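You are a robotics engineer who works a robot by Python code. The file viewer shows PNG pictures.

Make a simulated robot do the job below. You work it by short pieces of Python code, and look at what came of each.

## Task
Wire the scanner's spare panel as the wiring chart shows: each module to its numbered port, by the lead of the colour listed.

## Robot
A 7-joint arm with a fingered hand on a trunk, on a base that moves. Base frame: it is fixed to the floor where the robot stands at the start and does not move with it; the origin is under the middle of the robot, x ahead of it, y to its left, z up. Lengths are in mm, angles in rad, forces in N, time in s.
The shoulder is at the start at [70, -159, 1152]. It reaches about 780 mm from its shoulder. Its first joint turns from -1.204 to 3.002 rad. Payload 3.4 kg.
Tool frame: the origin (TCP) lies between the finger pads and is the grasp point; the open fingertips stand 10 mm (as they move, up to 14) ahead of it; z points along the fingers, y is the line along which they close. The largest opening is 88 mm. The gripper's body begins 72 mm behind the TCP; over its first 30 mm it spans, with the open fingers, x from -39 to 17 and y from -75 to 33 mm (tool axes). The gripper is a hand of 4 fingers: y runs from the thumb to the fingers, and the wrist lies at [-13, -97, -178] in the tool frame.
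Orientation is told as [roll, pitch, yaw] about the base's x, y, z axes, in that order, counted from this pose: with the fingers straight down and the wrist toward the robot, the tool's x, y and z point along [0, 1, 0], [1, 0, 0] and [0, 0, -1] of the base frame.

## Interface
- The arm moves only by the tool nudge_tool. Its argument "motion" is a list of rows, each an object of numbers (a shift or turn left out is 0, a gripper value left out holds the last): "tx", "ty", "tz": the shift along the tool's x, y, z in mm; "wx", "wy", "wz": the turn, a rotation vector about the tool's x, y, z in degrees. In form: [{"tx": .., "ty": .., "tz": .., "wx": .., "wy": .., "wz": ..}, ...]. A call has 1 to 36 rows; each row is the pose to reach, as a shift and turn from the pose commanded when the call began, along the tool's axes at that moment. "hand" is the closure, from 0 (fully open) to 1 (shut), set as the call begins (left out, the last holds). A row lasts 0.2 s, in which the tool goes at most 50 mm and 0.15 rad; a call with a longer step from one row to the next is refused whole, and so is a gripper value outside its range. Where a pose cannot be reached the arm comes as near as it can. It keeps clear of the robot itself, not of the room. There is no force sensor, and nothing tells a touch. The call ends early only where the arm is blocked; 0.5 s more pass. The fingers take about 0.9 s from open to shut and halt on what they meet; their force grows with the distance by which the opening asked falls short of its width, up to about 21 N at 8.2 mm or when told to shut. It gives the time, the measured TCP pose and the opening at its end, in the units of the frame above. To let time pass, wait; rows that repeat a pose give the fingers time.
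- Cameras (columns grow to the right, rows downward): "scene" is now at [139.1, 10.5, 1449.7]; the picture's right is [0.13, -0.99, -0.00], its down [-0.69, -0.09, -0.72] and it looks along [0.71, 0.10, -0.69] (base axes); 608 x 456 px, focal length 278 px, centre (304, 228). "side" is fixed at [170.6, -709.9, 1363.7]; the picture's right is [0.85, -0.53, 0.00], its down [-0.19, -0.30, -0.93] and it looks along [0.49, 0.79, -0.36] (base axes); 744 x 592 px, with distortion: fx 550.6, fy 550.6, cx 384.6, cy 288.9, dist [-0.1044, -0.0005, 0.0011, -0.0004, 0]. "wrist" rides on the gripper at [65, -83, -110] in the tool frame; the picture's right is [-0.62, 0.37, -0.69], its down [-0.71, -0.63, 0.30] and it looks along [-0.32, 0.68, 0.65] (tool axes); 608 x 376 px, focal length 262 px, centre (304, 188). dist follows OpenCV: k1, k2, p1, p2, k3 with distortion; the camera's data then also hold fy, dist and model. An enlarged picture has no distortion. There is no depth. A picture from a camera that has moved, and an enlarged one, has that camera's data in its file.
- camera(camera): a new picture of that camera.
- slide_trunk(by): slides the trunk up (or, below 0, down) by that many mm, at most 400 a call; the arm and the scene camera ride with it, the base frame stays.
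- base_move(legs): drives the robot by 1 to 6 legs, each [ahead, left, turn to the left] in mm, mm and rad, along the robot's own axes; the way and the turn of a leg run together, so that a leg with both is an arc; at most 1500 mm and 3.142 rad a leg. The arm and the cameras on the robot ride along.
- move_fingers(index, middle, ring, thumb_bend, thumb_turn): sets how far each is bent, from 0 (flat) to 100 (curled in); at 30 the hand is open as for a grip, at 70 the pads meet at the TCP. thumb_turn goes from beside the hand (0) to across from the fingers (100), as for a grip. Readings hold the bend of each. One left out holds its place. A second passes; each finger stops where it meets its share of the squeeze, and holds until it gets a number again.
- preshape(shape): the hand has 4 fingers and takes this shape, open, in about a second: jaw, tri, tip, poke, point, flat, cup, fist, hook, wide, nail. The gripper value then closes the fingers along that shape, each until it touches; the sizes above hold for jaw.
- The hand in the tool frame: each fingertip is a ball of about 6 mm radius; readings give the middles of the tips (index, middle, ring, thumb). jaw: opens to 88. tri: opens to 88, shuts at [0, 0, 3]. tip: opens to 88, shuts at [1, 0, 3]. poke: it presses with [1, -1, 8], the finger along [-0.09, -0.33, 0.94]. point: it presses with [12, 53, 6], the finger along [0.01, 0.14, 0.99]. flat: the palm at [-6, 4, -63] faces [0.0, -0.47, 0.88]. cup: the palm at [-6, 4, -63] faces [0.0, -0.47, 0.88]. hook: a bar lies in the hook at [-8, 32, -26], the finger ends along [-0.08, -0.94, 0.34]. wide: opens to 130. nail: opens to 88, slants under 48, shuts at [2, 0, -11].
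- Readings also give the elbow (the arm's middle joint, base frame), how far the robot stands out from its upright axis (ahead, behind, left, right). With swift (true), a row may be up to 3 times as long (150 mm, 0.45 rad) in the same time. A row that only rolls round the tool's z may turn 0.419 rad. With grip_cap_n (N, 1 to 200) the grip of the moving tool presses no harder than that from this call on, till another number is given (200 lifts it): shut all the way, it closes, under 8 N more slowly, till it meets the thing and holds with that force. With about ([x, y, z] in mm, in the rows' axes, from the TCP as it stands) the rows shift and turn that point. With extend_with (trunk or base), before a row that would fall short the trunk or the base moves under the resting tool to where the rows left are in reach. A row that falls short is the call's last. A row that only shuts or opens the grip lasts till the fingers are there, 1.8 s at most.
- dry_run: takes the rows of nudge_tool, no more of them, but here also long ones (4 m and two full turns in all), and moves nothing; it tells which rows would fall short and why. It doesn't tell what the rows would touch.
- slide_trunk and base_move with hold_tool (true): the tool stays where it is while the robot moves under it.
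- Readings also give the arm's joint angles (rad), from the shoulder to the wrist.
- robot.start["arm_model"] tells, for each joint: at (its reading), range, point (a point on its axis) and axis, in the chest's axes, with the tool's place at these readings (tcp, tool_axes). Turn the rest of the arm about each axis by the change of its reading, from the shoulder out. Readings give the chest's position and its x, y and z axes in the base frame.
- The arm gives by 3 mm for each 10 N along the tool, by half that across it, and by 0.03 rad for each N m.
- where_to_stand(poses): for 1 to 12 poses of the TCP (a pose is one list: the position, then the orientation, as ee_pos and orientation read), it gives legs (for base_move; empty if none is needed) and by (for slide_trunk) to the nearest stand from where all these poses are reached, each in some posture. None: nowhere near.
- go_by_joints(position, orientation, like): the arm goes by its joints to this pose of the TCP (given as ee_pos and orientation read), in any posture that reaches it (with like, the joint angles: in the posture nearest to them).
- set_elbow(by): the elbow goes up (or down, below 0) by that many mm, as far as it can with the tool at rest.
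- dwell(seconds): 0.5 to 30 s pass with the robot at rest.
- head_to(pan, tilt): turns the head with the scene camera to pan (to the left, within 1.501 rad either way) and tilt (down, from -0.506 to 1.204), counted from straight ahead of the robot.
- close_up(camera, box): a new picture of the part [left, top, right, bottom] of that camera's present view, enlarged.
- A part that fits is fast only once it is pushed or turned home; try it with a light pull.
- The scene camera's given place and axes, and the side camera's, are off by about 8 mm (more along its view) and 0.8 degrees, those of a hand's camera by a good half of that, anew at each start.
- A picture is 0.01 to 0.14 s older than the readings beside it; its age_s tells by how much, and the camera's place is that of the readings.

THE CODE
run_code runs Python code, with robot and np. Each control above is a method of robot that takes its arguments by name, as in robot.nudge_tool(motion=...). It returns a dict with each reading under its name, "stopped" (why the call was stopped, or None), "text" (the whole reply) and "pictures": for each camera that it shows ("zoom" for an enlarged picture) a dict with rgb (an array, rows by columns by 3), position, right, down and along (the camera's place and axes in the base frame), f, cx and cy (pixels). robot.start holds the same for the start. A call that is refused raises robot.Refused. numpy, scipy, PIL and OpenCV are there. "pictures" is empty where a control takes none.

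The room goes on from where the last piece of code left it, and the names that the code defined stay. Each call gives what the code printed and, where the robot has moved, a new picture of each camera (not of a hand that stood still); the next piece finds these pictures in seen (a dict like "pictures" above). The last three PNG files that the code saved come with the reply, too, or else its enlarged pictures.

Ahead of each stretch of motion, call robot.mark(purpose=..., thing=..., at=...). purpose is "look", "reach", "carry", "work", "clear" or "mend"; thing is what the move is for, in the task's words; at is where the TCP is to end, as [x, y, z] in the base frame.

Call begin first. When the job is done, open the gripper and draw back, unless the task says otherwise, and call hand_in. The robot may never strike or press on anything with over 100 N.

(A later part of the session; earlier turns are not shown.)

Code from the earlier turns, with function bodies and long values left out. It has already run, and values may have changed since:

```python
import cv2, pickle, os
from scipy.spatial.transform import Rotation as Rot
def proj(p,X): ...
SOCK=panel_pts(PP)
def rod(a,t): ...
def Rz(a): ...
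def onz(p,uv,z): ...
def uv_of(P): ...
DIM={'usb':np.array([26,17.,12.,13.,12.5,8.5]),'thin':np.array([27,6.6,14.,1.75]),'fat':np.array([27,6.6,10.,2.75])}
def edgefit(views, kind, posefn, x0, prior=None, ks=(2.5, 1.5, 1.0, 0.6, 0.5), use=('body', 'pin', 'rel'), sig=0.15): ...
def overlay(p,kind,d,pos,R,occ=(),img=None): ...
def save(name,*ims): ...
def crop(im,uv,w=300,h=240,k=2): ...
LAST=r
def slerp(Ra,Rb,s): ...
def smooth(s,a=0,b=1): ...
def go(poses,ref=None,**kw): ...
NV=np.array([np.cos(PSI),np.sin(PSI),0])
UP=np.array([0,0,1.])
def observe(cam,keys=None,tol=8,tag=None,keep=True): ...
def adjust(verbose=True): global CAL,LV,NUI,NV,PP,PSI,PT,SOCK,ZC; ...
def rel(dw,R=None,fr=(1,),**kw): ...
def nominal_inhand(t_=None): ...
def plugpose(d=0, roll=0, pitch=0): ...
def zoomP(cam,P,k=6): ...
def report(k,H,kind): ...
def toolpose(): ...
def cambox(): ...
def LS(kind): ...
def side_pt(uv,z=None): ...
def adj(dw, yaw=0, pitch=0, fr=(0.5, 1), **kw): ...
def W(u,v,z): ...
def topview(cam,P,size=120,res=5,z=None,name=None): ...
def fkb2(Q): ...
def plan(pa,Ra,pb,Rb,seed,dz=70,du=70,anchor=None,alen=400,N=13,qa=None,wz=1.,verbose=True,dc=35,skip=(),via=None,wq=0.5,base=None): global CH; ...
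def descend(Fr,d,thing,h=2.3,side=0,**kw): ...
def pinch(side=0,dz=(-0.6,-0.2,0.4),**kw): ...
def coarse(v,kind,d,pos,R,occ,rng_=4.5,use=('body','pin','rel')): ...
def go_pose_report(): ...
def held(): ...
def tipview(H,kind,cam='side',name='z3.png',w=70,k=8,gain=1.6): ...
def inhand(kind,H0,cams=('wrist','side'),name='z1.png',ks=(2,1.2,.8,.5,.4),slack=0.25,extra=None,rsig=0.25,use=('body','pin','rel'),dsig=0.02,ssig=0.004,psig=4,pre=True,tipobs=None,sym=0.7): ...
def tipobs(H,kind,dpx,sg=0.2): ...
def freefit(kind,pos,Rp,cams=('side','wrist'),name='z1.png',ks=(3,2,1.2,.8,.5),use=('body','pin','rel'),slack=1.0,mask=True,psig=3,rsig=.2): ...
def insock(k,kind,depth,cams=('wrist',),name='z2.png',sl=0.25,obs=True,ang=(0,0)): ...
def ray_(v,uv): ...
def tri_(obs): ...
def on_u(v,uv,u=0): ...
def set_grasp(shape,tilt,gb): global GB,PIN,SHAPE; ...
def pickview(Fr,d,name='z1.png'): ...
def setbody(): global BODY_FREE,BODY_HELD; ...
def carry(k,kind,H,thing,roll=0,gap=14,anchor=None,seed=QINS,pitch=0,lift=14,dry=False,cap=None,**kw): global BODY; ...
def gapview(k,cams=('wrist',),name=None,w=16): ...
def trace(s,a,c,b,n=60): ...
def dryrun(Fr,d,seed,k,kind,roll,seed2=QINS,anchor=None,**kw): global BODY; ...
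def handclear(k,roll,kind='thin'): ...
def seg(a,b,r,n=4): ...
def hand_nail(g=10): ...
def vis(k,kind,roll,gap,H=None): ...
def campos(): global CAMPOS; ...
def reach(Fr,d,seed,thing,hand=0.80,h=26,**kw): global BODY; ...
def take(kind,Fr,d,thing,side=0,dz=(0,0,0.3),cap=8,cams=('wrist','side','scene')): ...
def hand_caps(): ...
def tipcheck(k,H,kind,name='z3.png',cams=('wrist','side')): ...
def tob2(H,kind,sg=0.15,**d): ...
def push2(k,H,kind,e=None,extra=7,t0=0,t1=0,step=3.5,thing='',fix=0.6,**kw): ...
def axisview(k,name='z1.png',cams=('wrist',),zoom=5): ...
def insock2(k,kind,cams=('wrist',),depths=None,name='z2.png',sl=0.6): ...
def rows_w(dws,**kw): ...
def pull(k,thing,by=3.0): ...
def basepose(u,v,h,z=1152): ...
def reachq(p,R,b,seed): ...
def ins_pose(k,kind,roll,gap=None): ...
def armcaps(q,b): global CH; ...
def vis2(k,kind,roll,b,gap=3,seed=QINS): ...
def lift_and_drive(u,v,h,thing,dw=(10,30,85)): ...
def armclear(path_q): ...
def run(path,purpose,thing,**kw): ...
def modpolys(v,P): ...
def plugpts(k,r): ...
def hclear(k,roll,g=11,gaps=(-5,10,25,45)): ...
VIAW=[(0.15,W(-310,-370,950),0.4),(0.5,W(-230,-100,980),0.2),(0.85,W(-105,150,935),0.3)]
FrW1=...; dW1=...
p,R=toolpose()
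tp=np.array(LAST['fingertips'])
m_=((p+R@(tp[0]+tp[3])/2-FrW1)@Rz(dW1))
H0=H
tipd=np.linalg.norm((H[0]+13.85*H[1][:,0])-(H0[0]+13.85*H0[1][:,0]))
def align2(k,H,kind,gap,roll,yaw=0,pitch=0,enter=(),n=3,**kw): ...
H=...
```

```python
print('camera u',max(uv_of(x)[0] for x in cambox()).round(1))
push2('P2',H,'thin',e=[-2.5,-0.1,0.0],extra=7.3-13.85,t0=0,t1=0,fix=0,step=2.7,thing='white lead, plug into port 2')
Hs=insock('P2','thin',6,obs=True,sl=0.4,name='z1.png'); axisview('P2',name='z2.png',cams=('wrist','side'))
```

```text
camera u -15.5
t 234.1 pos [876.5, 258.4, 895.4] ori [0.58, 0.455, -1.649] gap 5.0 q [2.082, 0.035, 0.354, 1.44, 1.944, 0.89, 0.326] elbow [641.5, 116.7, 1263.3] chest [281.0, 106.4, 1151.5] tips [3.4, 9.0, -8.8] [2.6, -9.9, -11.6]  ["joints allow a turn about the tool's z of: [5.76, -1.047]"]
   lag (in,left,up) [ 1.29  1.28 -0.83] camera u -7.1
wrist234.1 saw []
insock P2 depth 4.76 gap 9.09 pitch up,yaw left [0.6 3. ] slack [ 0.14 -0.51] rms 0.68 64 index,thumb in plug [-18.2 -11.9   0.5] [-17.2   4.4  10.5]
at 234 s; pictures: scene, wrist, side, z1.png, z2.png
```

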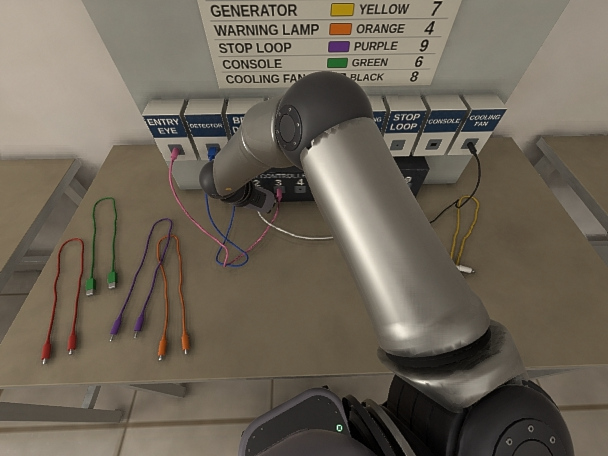

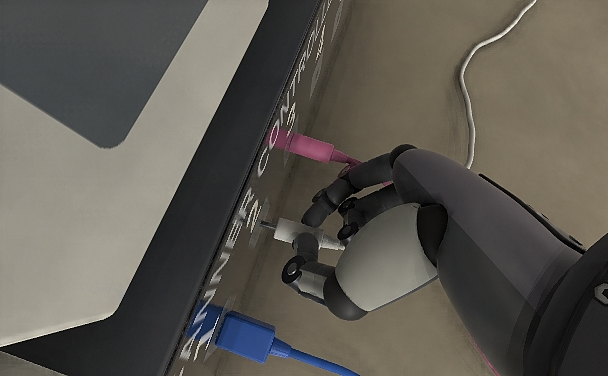

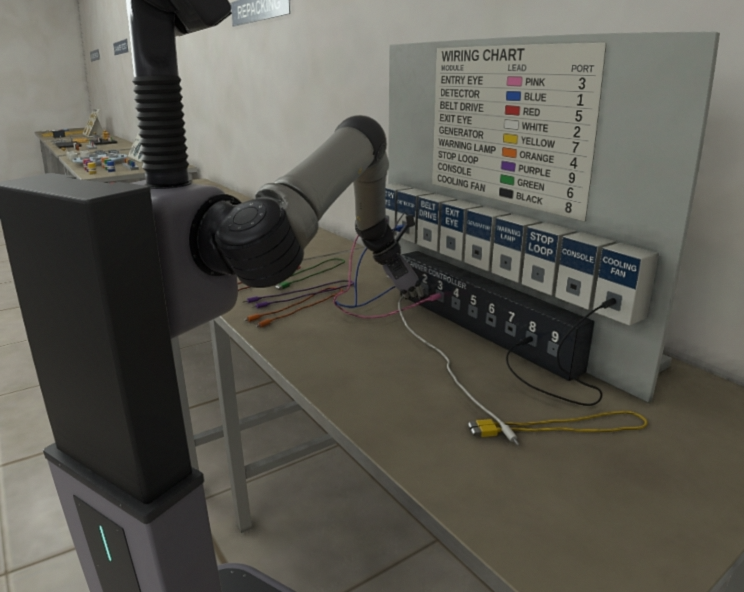

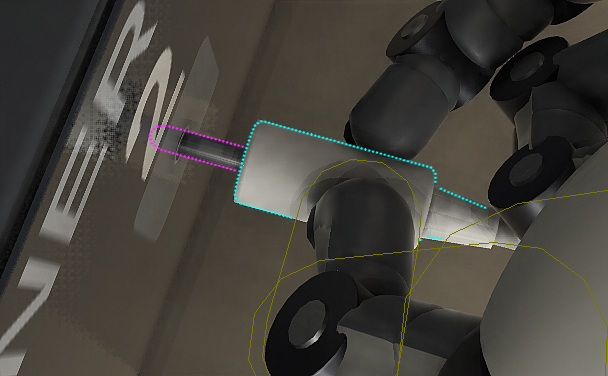

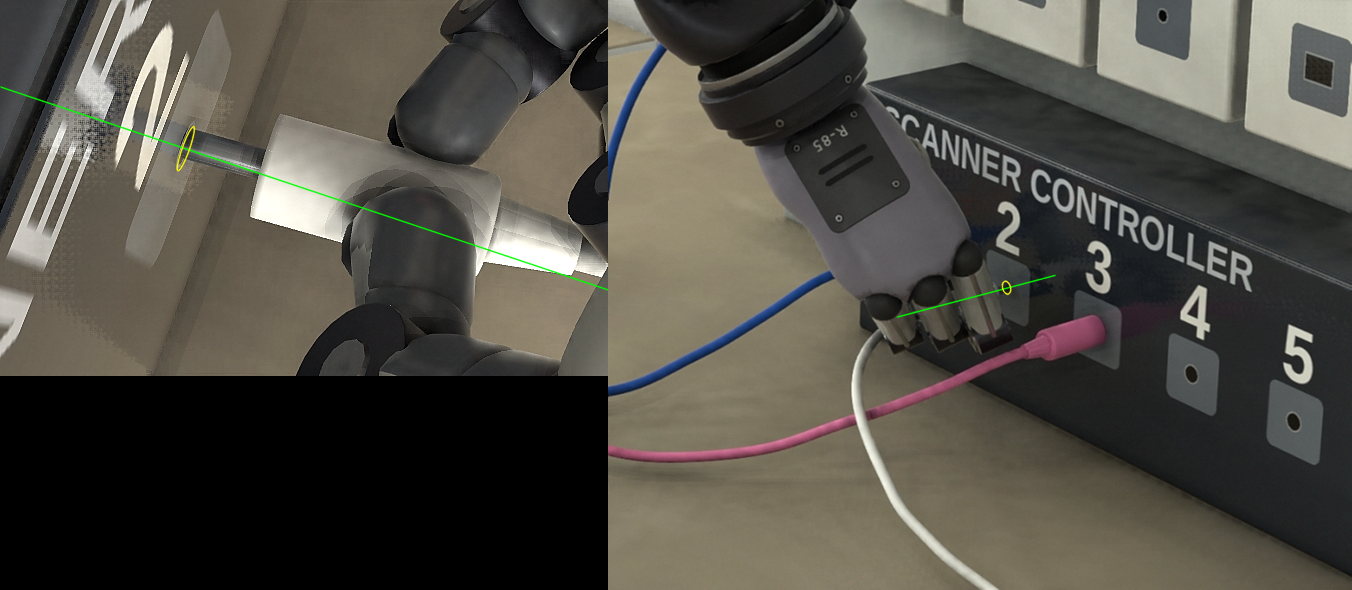

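```python
robot.mark(purpose='mend',thing='white lead, plug in port 2',at=(toolpose()[0]+plugpose()@np.array([-2,4.2,-4.6])).tolist())
adj([-2.0,4.2,-4.6],yaw=5,pitch=3.5,fr=(0,.5,1),hand=0.80)
Hs=insock('P2','thin',4.8,obs=True,sl=0.4,name='z1.png',ang=(4,4)); axisview('P2',name='z2.png',cams=('wrist','side'))
print('camera u',max(uv_of(x)[0] for x in cambox()).round(1))
```

```text
t 235.8 pos [875.4, 263.9, 890.1] ori [0.646, 0.459, -1.534] gap 18.2 q [2.1, -0.003, 0.314, 1.504, 1.841, 0.799, 0.401] elbow [640.4, 124.2, 1269.5] chest [282.0, 105.9, 1151.0] tips [2.0, 15.6, -11.0] [1.7, -15.2, -11.1]  ["joints allow a turn about the tool's z of: [5.934, -0.873]"]
   went [ 0.02  6.   -4.92]
wrist235.8 saw ['P4']
insock P2 depth 4.35 gap 9.50 pitch up,yaw left [8.7 2.7] slack [ 0.12 -0.28] rms 0.49 79 index,thumb in plug [-20.7 -12.8  -2.1] [-16.9  14.7  11.1]
camera u -18.0
at 236 s; pictures: scene, wrist, side, z1.png, z2.png
```

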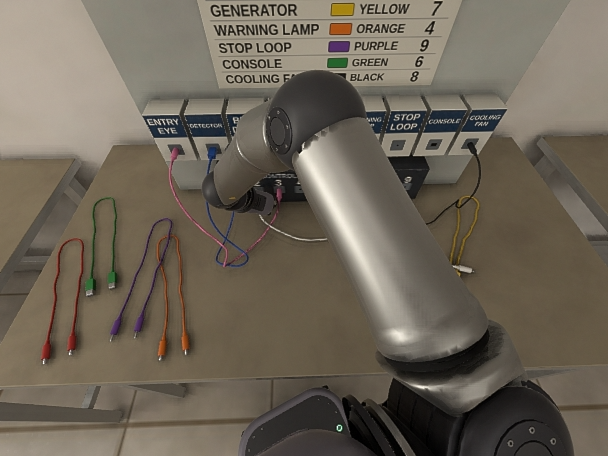

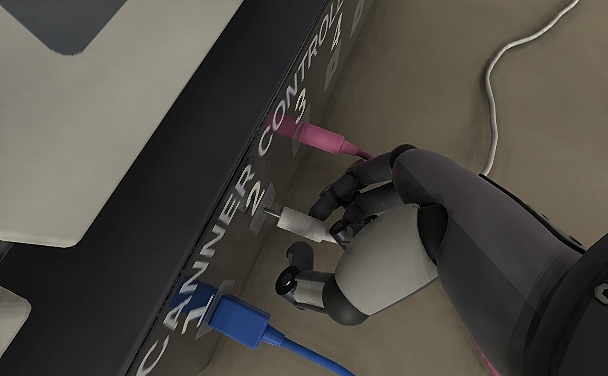

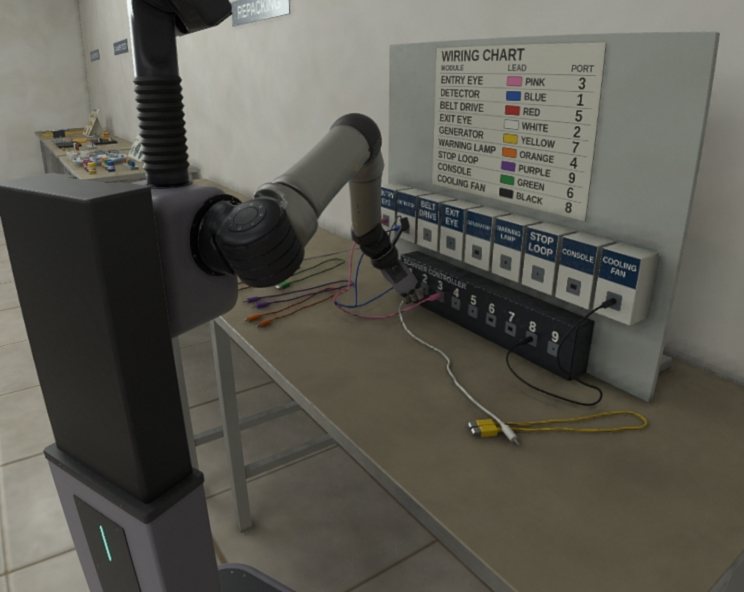

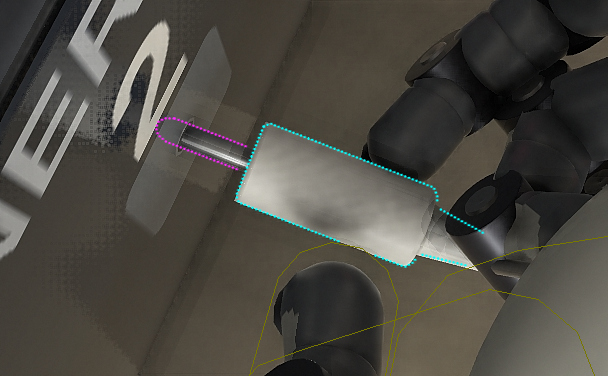

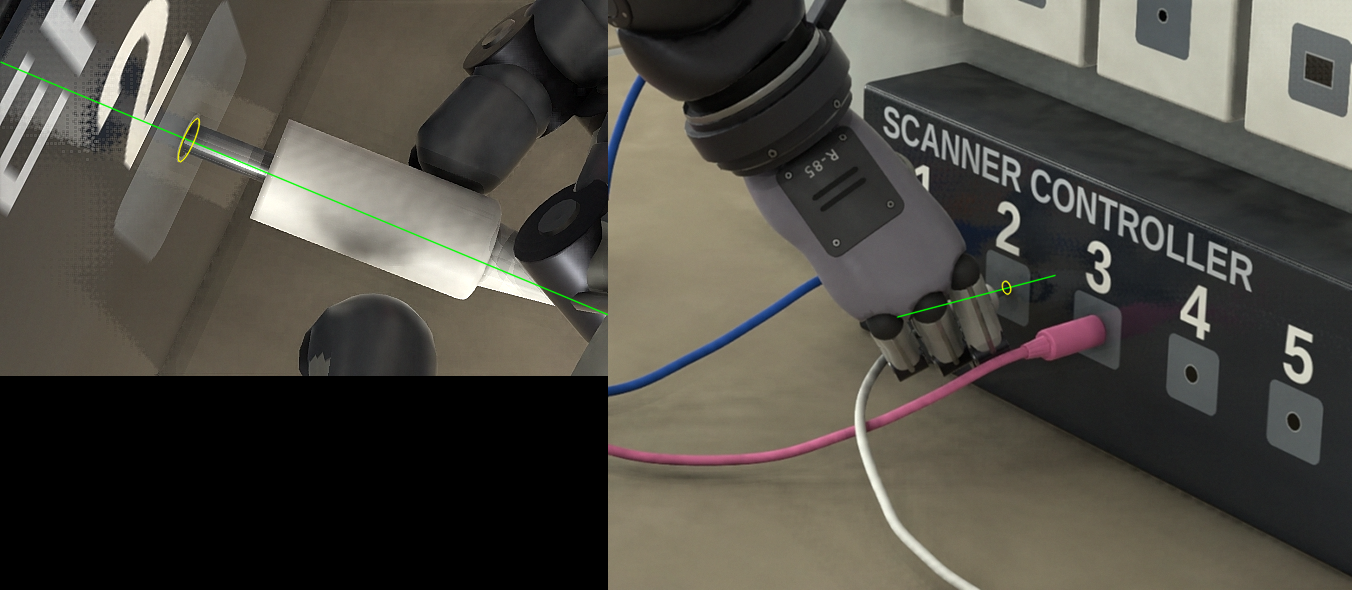

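```python
robot.mark(purpose='mend',thing='white lead, plug in port 2',at=(toolpose()[0]+plugpose()@np.array([-0.5,-0.8,-3.3])).tolist())
adj([-0.5,-0.8,-3.3],fr=(1,))
rel([0,0,0],fr=(1,),hand=1.0,grip_cap_n=12)
Hs=insock('P2','thin',4.4,obs=True,sl=0.4,name='z1.png',ang=(7,3)); axisview('P2',name='z2.png')
p,R=toolpose(); Hq=(Hs[0],nominal_inhand()[1]@Rot.from_rotvec([0,0,0]).as_matrix())
Hi=inhand('thin',(Hs[0],Hs[1]@rod(np.array([1.,0,0]),np.radians(26))),cams=('wrist',),pre=False,use=('body','rel'),ks=(1.2,.8,.5),name='z3.png'); report('P2',Hi,'thin')
```

```text
t 236.7 pos [875.0, 263.2, 887.4] ori [0.646, 0.459, -1.533] gap 18.2 q [2.093, -0.003, 0.309, 1.504, 1.834, 0.792, 0.408] elbow [639.1, 124.2, 1266.3] chest [282.0, 105.9, 1151.0] tips [2.0, 15.6, -11.0] [1.7, -15.2, -11.1]  ["joints allow a turn about the tool's z of: [5.934, -0.873]"]
   went [ 0.04 -1.14 -2.68]
t 238.5 pos [875.2, 261.1, 886.8] ori [0.646, 0.459, -1.535] gap 7.2 q [2.093, -0.003, 0.309, 1.506, 1.834, 0.792, 0.412] elbow [640.5, 123.8, 1266.3] chest [281.8, 105.6, 1151.0] tips [3.9, 9.2, -9.7] [2.5, -11.2, -12.6]  ["joints allow a turn about the tool's z of: [5.934, -0.873]"]
wrist238.5 saw ['P4']
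insock P2 depth 3.80 gap 10.05 pitch up,yaw left [ 8.2 -0.5] slack [ 0.27 -0.58] rms 0.45 65 index,thumb in plug [-17.9 -11.   -3.9] [-18.9   6.7   6.7]
inhand [18.13 -3.15 -0.42] roll,pitch,yaw [-0.1 -5.   4.4] index,thumb in plug [-17.9 -11.    0.9] [-19.    9.5   2.7] slack [] sd [0.36 0.48 0.61] [0.6 1.4 1. ] rms 0.36 73 dims [26.09  5.91 13.84  1.72]
tip from socket (in,left,up) [ 3.78 -0.72  0.41] face [-9.93 -0.58 -1.57] yaw left -0.6 pitch up 8.2 roll 25.8
at 238 s; pictures: scene, wrist, side, z1.png, z2.png, z3.png
```

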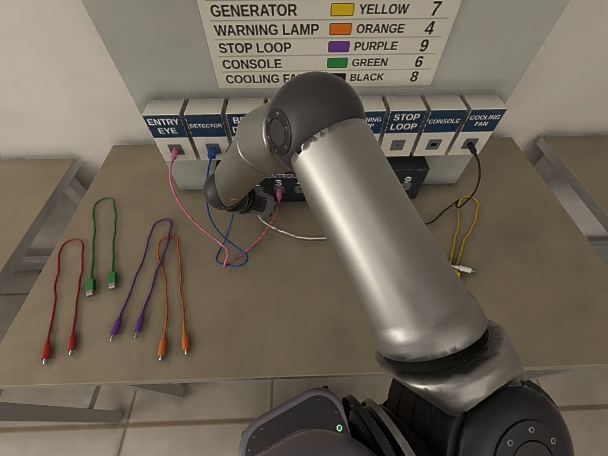

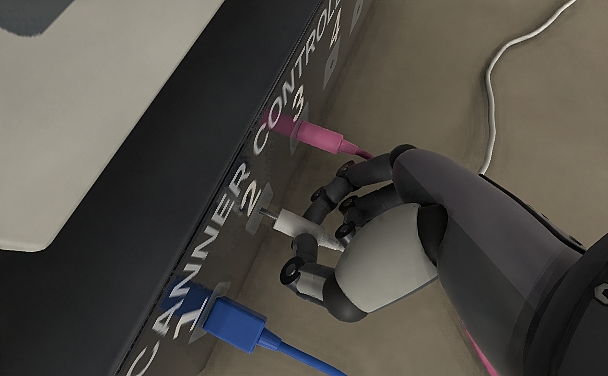

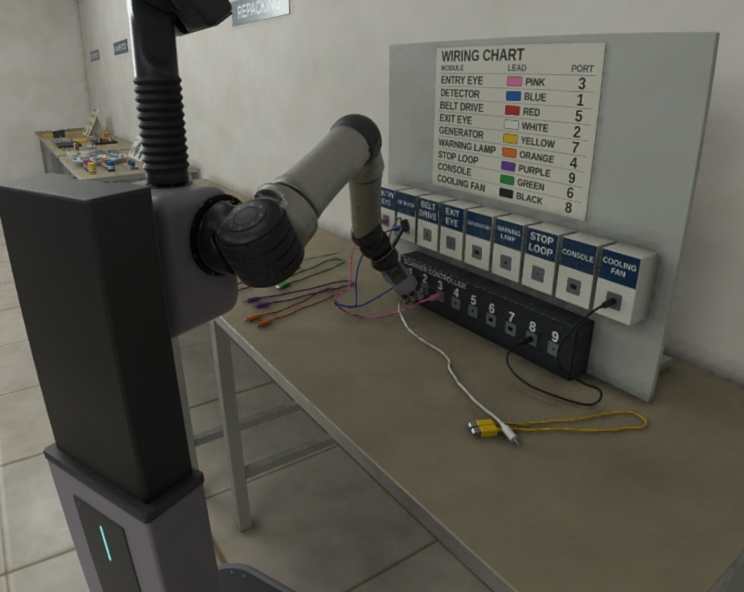

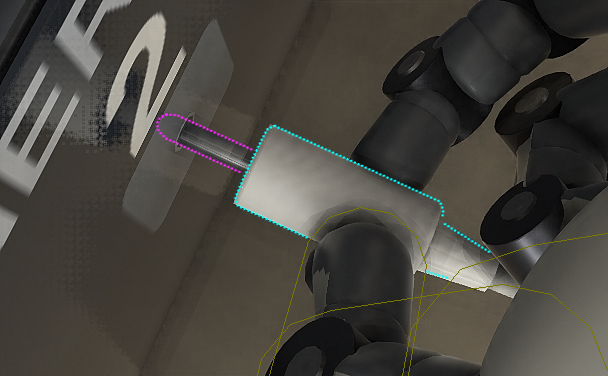

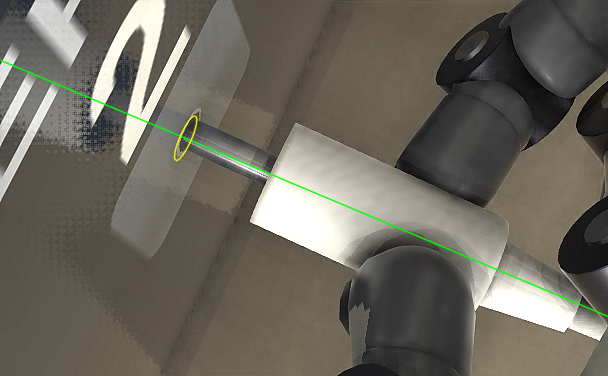

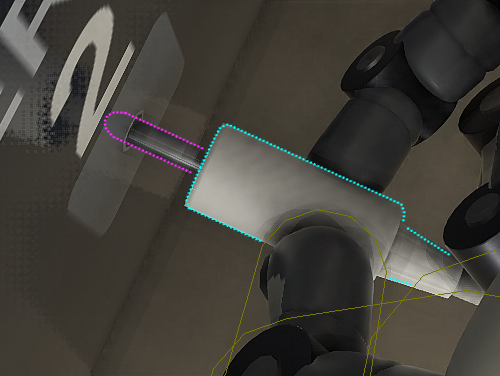

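```python
push2.lag=np.zeros(3)
robot.mark(purpose='work',thing='white lead, plug into port 2',at=(toolpose()[0]+NV*15+UP*4).tolist())
rows_w([[0.7,0.2,2.4],[2,0.3,4.2],[4,0.4,4.3]],grip_cap_n=7)
Hs=insock('P2','thin',7,obs=True,sl=0.6,name='z1.png',ang=(1,0)); x=insock.x
pitch_,yaw_=np.clip(x[1],-.05,.05),np.clip(x[2],-.05,.05); tot=13.85-x[0]+10.5-push2.lag[0]
if 4.5<x[0]<10.5:
    cl,cu=0.7+yaw_*22,pitch_*15
    rows_w([[tot*f,cl*min(1,f*2),cu*min(1,f*2)] for f in (.1,.3,.55,.8,1)],grip_cap_n=200)
axisview('P2',name='z2.png')
```

```text
t 239.6 pos [876.1, 262.6, 890.8] ori [0.645, 0.458, -1.536] gap 6.0 q [2.098, 0.002, 0.314, 1.499, 1.841, 0.801, 0.393] elbow [638.3, 123.1, 1268.3] chest [281.3, 104.9, 1151.4] tips [3.5, 8.9, -10.4] [2.5, -11.2, -12.6]  ["joints allow a turn about the tool's z of: [5.934, -0.873]"]
went [1.12 2.81 5.71] lag [ 2.9 -2.4 -1.4] camera u -17.6
wrist239.6 saw ['P4']
insock P2 depth 4.48 gap 9.37 pitch up,yaw left [-0.6 -2.5] slack [-0.48  0.68] rms 0.55 64 index,thumb in plug [-16.8  -9.7  -1.7] [-19.4   7.7   8.3]
at 240 s; pictures: scene, wrist, side, z1.png, z2.png
```

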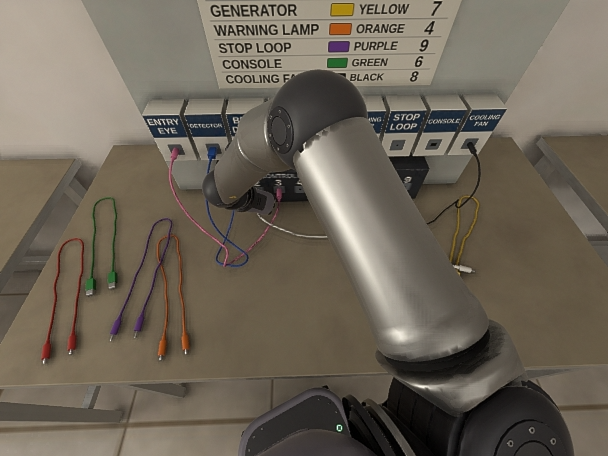

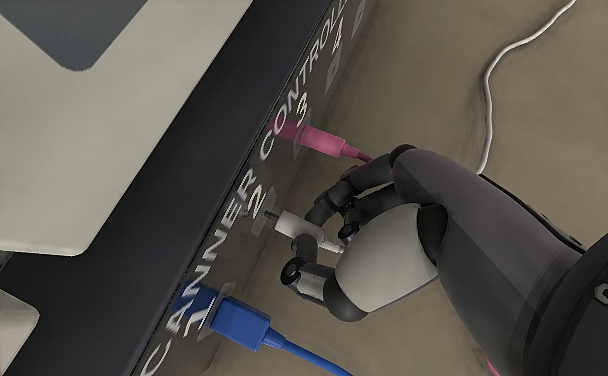

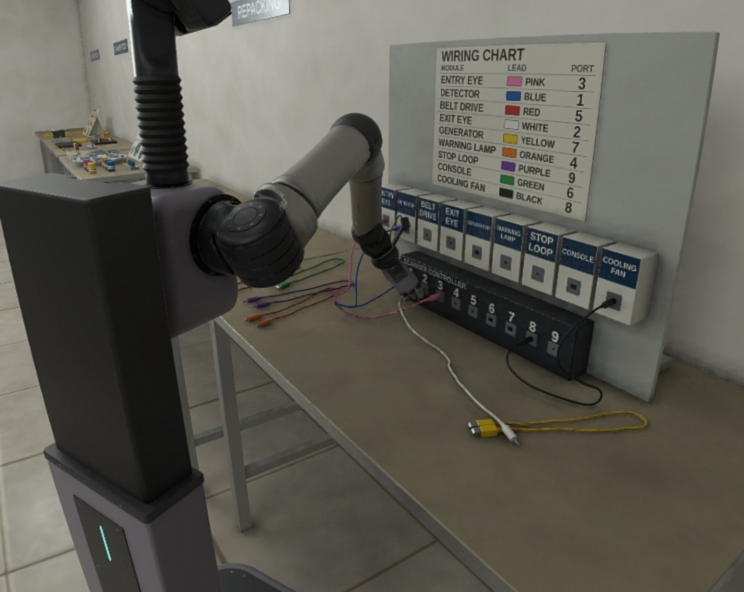

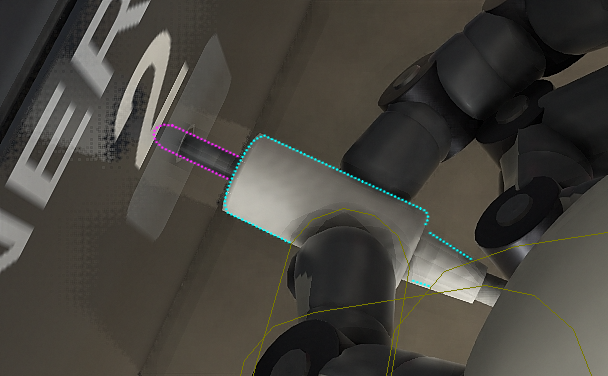

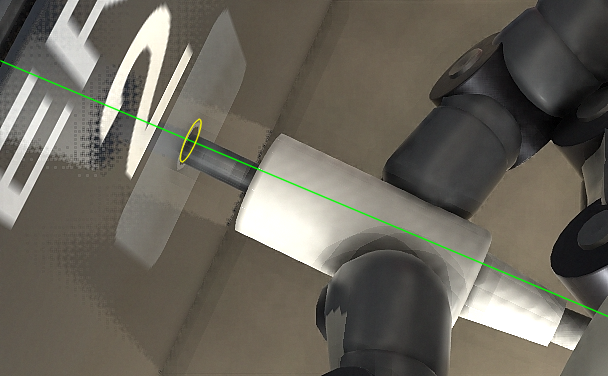

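```python
push2.lag=np.array([2.0,0,0])
rows_w([[17.8*f,0.1*f,-0.3*min(1,2*f)] for f in (.08,.28,.53,.78,1)],grip_cap_n=200)
axisview('P2',name='z2.png')
```

```text
t 240.9 pos [888.0, 261.8, 891.9] ori [0.641, 0.457, -1.535] gap 6.3 q [2.065, 0.021, 0.321, 1.431, 1.855, 0.817, 0.333] elbow [642.1, 122.0, 1260.7] chest [278.0, 104.0, 1150.3] tips [3.5, 8.9, -10.4] [0.3, -10.0, -11.9]  ["joints allow a turn about the tool's z of: [5.76, -1.047]"]
went [13.16 -2.08 -1.84] lag [6.6 2.2 1.5] camera u -4.0
at 241 s; pictures: scene, wrist, side, z2.png
```

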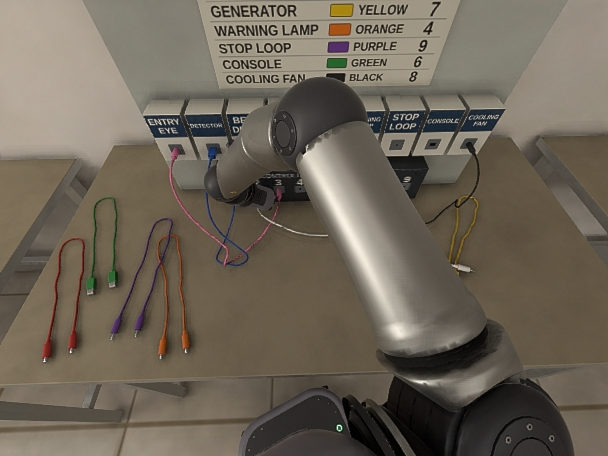

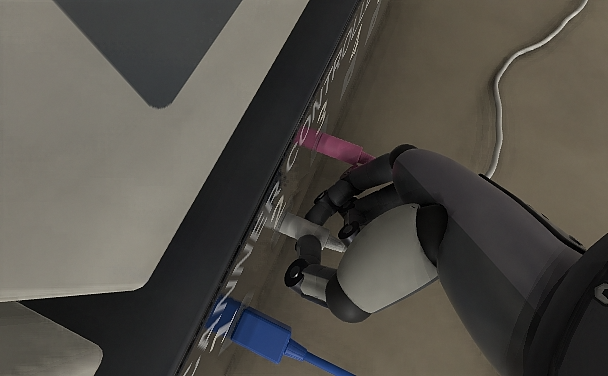

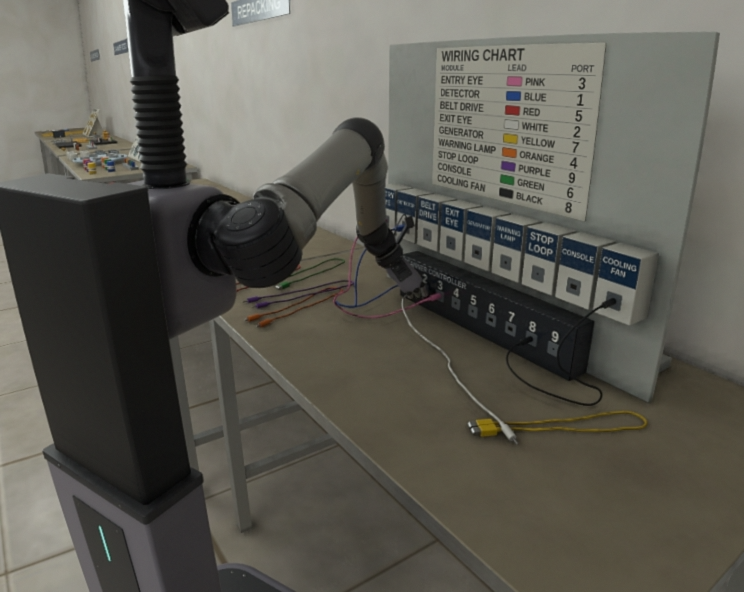

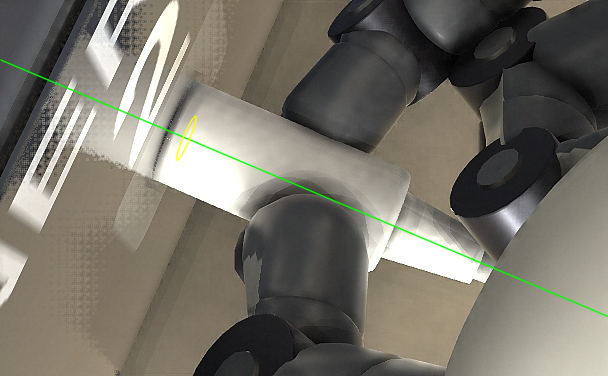

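```python
pull('P2','white lead, light pull at port 2',by=3.6)
Hs=insock('P2','thin',13.5,obs=False,sl=0.5,name='z1.png')
def release2(hand,dw,unload=1.5,what=''):
    p0,R0=toolpose(); B=plugpose(); b,l,u=dw
    path=[(p0+B@np.array(x,float),R0) for x in ([unload,0,0],[unload,l*.3,0],[b*.1,l*.6,u*.3],[b*.5,l,u*.75],[b,l,u])]
    robot.mark(purpose='clear',thing=what,at=path[-1][0].tolist()); go(path,ref=(p0,R0),hand=hand)
if insock.x[0]>12.3:
    release2(0.79,(-38,1.5,26),unload=1.5,what='white lead, plug in port 2')
    axisview('P2',name='z3.png',cams=('wrist','side'))
```

```text
t 242.0 pos [887.1, 263.1, 891.2] ori [0.647, 0.463, -1.533] gap 5.9 q [2.084, 0.0, 0.297, 1.461, 1.868, 0.791, 0.356] elbow [641.7, 123.6, 1265.9] chest [281.7, 105.5, 1150.0] tips [3.5, 8.9, -10.4] [0.8, -10.3, -12.2]  ["joints allow a turn about the tool's z of: [5.76, -0.873]"]
went [-1.99  0.23  0.32] lag [-1.6  0.4  0.1] camera u -6.3
insock P2 depth 14.50 gap -0.65 pitch up,yaw left [8.2 1.4] slack [ 0.01 -0.  ] rms 0.48 62 index,thumb in plug [-16.6  -9.9  -0.4] [-17.7   7.5   8.2]
t 243.5 pos [847.9, 261.1, 915.3] ori [0.645, 0.459, -1.533] gap 19.6 q [2.22, -0.023, 0.325, 1.648, 1.861, 0.798, 0.454] elbow [619.4, 122.5, 1297.2] chest [282.0, 105.4, 1150.0] tips [1.4, 15.3, -10.0] [1.7, -16.1, -11.1]  ["joints allow a turn about the tool's z of: [5.934, -0.698]"]
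   err [-0.43  1.11 -1.5 ] [0.03 0.06 0.12]
at 243 s; pictures: scene, wrist, side, z2.png, z1.png, z3.png
```

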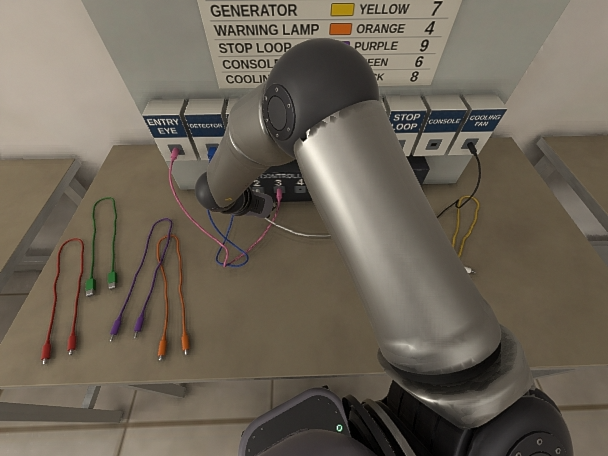

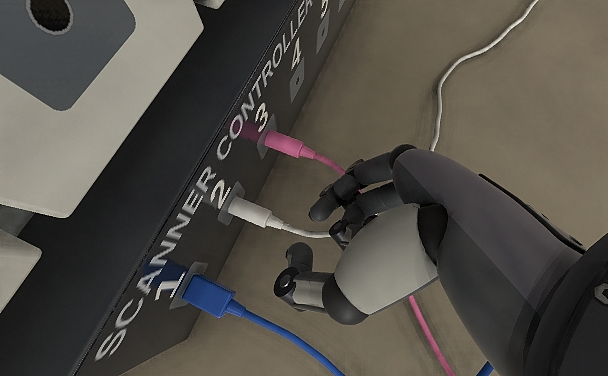

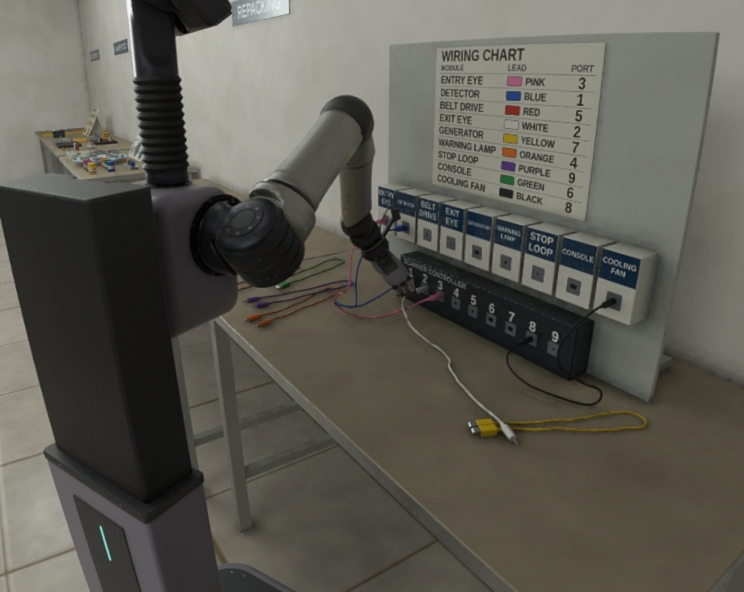

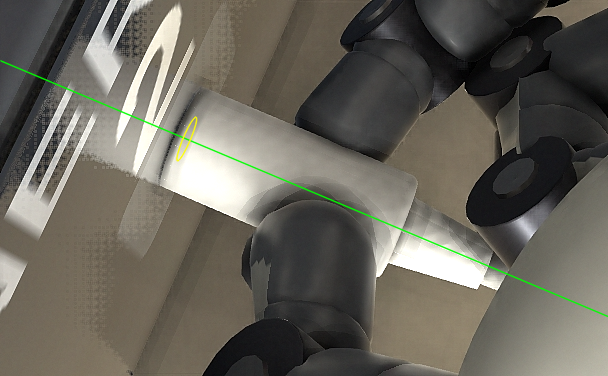

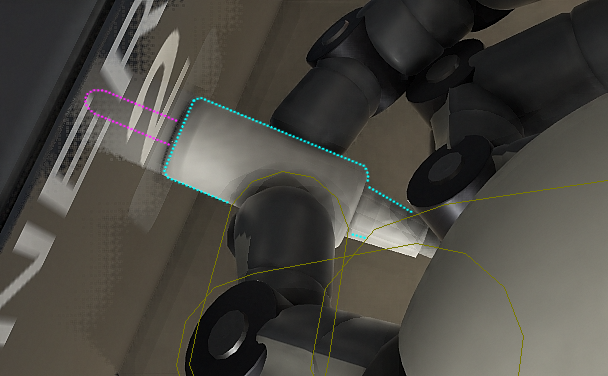

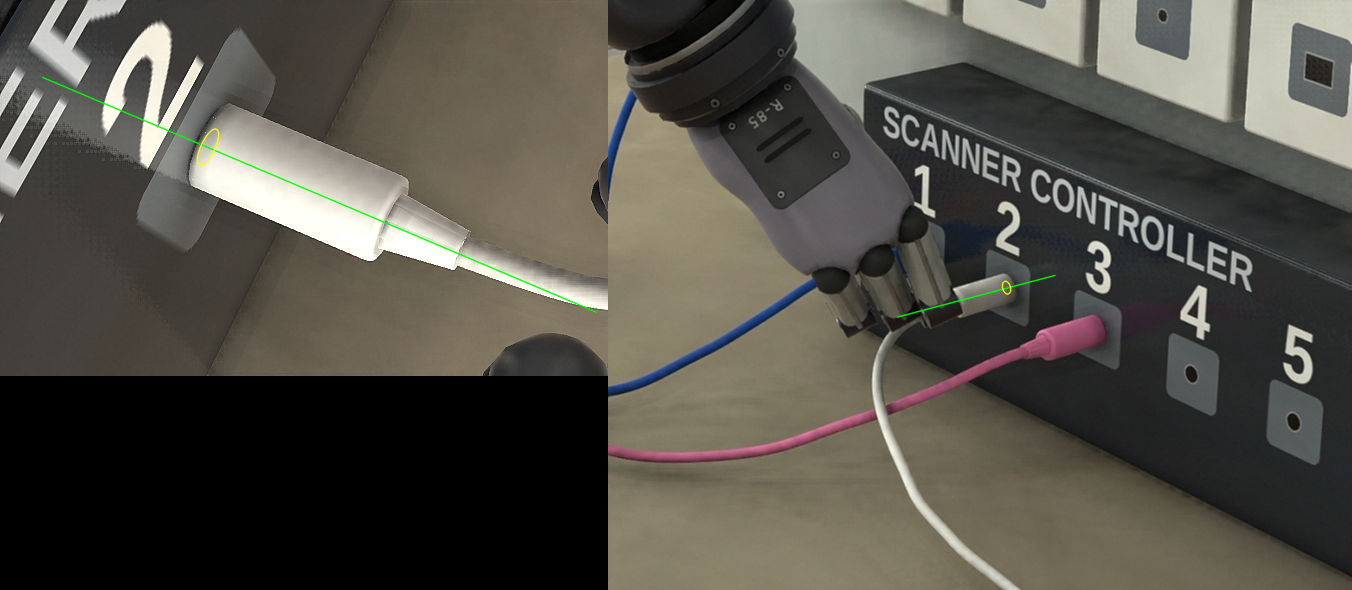

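```python
P=side_pt((500,432)); print(uv_of(P))
s=zoomP('side',P,6); c=zoomP('scene',P,6); save('z1.png',np.clip(s['rgb']*1.3,0,255).astype(np.uint8),np.clip(c['rgb']*1.3,0,255).astype(np.uint8))
topview('side',W(-150,-300,ZC),size=340,res=2.2,name='z2.png')
```

```text
[-223.626 -297.065]
at 243 s; pictures: z1.png, z2.png
```

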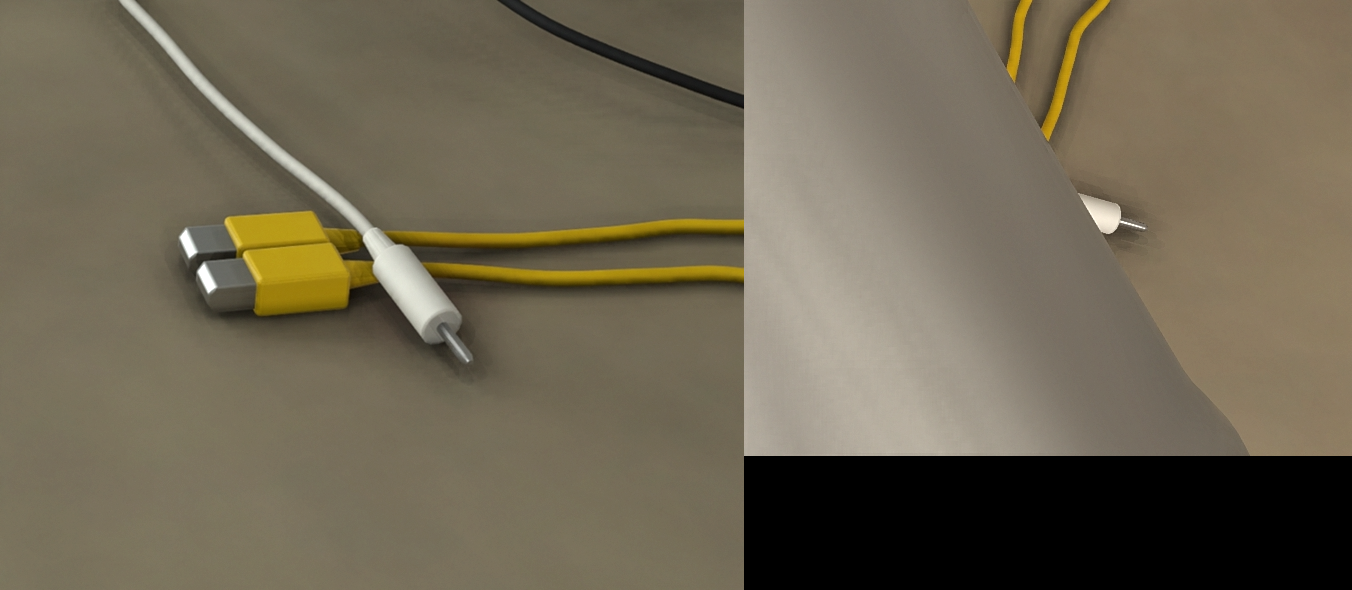

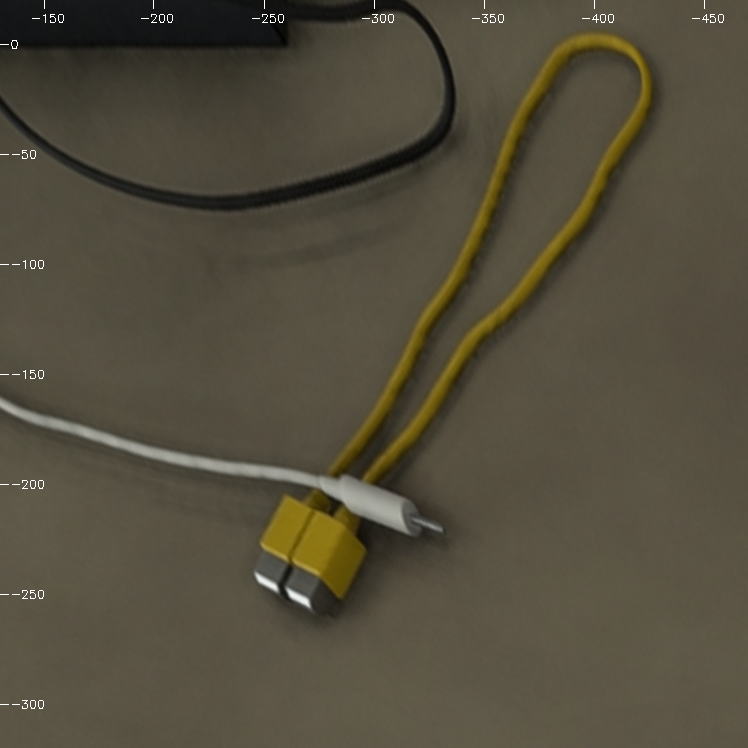

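```python
def gfit(kind,pos,Rp,V,name=None,ks=(3,2,1.2,.8,.5),zs=None,masks=None,slack=0.6,rs=(.01,.2,.2),use=('body','pin','rel'),psig=4):
    VV=[(v,(masks[i] if masks else [])) for i,v in enumerate(V)]; n=len(V)
    def pf_(x,i): return pos+x[:3]+([0,0,0] if i==0 else x[6+2*(i-1)]*V[i]['right']+x[7+2*(i-1)]*V[i]['down']),Rp@Rot.from_rotvec(x[3:6]).as_matrix(),DIM[kind]
    x,sd,rms,m=edgefit(VV,kind,pf_,np.zeros(6+2*(n-1)),prior=lambda x:np.r_[x[:3]/psig,x[3:6]/np.array(rs),x[6:]/slack,x[2]/(zs or 99)],ks=ks,use=use)
    P,Rr,_=pf_(x,0); Rb=plugpose().T@Rr; print('front',uv_of(P).round(1),P[2].round(1),'yaw %.1f pitch up %.1f roll %.1f'%(np.degrees(np.arctan2(Rb[1,0],Rb[0,0])),np.degrees(np.arcsin(Rb[2,0])),np.degrees(np.arctan2(Rb[2,1],Rb[2,2]))),'slack',x[6:].round(2),'rms %.2f'%rms,m)
    ims=[]
    for i,(v,oc) in enumerate(VV):
        a_,b_,dd=pf_(x,i); im=overlay(v,kind,dd,a_,b_,occ=oc); ims.append(im if v.get('cam')=='wrist' else crop(im,proj(v,P-10*Rr[:,0]),240,180,2.2))
    gfit.ims=ims
    if name: save(name,*ims)
    return P,Rr
tipW,e1=tri_([(s,(470,360)),(c,(1146-744,228))]); facW,e2=tri_([(s,(441,327)),(c,(1119-744,220))]); print(uv_of(tipW),tipW[2],e1,uv_of(facW),facW[2],e2)
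# near yellow plug: top face corners, assuming either height
for hgt in (11.5,14.8):
    Q=[onz(s,uv,849.5+hgt) for uv in ((243,252),(333,241),(348,271),(257,283))]; print(hgt,[np.linalg.norm(Q[i]-Q[(i+1)%4]).round(1) for i in range(4)],'bottom px',proj(s,Q[3]-UP*hgt).round(),proj(s,Q[2]-UP*hgt).round())
save('z1.png',cv2.resize(np.clip(s['rgb'][180:390,160:500]*1.4,0,255).astype(np.uint8),None,fx=3.5,fy=3.5,interpolation=cv2.INTER_CUBIC))
```

```text
[-224.636 -333.851] 855.9488932518699 [np.float64(0.3), np.float64(0.3)] [-222.969 -322.594] 858.995078552296 [np.float64(0.2), np.float64(0.2)]
11.5 [np.float64(25.9), np.float64(13.6), np.float64(25.9), np.float64(13.9)] bottom px [254. 319.] [344. 307.]
14.8 [np.float64(25.7), np.float64(13.5), np.float64(25.7), np.float64(13.8)] bottom px [253. 330.] [343. 317.]
at 243 s; pictures: z1.png
```

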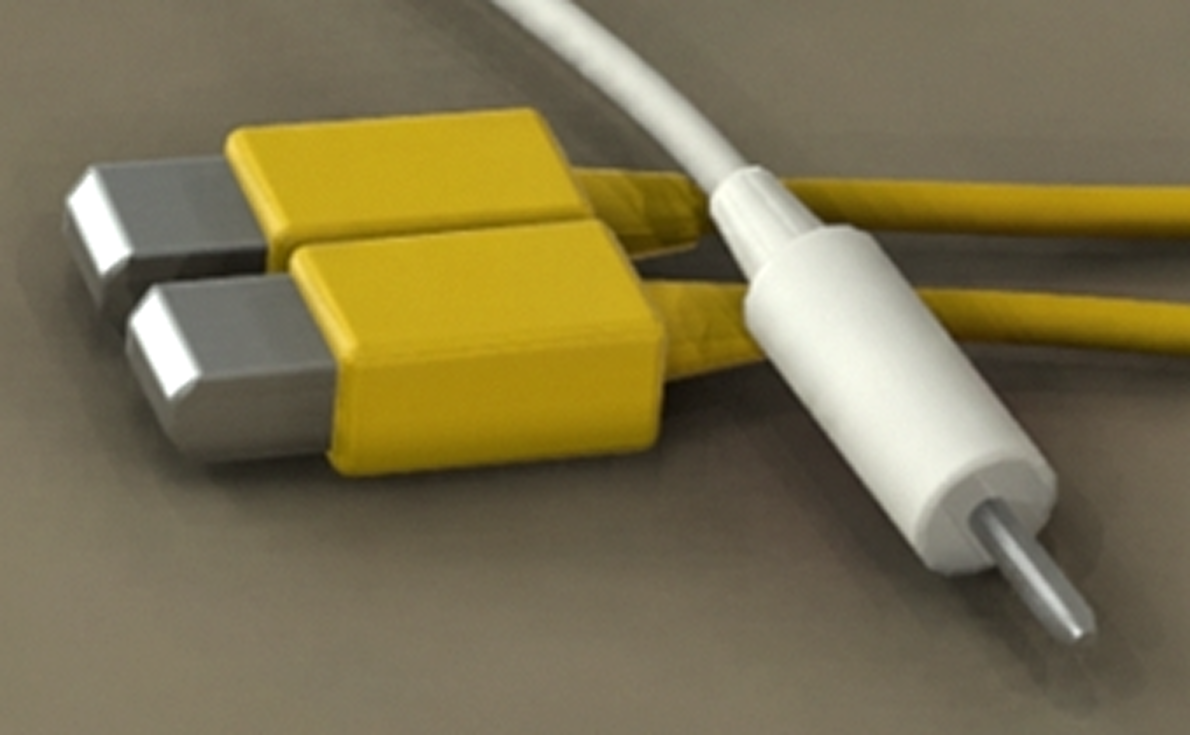

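```python
dv=(tipW-facW); dv/=np.linalg.norm(dv); dW2=np.arctan2(dv[1],dv[0]); Rp0=Rz(dW2)@rod(np.array([0,1.,0]),-np.arcsin(dv[2]))
armpoly=[np.array([[0,0],[226,0],[330,190],[368,240],[520,456],[0,456]],float)]
PW,RW=gfit('thin',facW,Rp0,[s,c],name='z1.png',masks=[[],armpoly],ks=(2,1.2,.8,.5),slack=0.5)
Q=[onz(s,uv,861) for uv in ((243,252),(333,241),(348,271),(257,283))]; Fn=(Q[0]+Q[3])/2; Fn[2]=ZC; dn=np.arctan2(*((Q[0]+Q[3]-Q[1]-Q[2])[1::-1]))
PYn,RYn=gfit('usb',Fn,Rz(dn),[s],zs=.2,rs=(.01,.01,.2),ks=(2,1.2,.8,.5),use=('body','pin')); i1=gfit.ims[0]
PYf,RYf=gfit('usb',PYn-RYn[:,1]*14.8,RYn,[s],zs=.2,rs=(.01,.01,.2),ks=(1.5,1.0,.6),use=('body','pin'),masks=[[np.array([[190,262],[240,250],[335,238],[360,320],[200,325]],float)]]); save('z2.png',i1,gfit.ims[0])
print('near yellow corners in white frame',[( (PYn+RYn@np.array([a,b,5.8])-PW)@RW).round(1) for a in (0,-25.8) for b in (-7.4,7.4)])
print('relief end',((PYn+RYn@np.array([-35,0,2.4])-PW)@RW).round(1))
```

```text
front [-220.7 -321.8] 856.7 yaw -102.1 pitch up -12.3 roll -0.9 slack [-0.09  0.21] rms 0.81 147
front [-247.3 -277. ] 855.7 yaw 153.4 pitch up 0.3 roll -0.6 slack [] rms 0.50 103
front [-240.6 -263. ] 855.8 yaw 152.7 pitch up 0.6 roll -0.6 slack [] rms 0.41 60
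near yellow corners in white frame [array([-45.3, -33.4,  -5.4]), array([-31.3, -37.2,  -2.6]), array([-39. ,  -8.5,  -3.8]), array([-24.9, -12.2,  -0.9])]
relief end [-29.   -1.4  -5.1]
at 243 s; pictures: z1.png, z2.png
```

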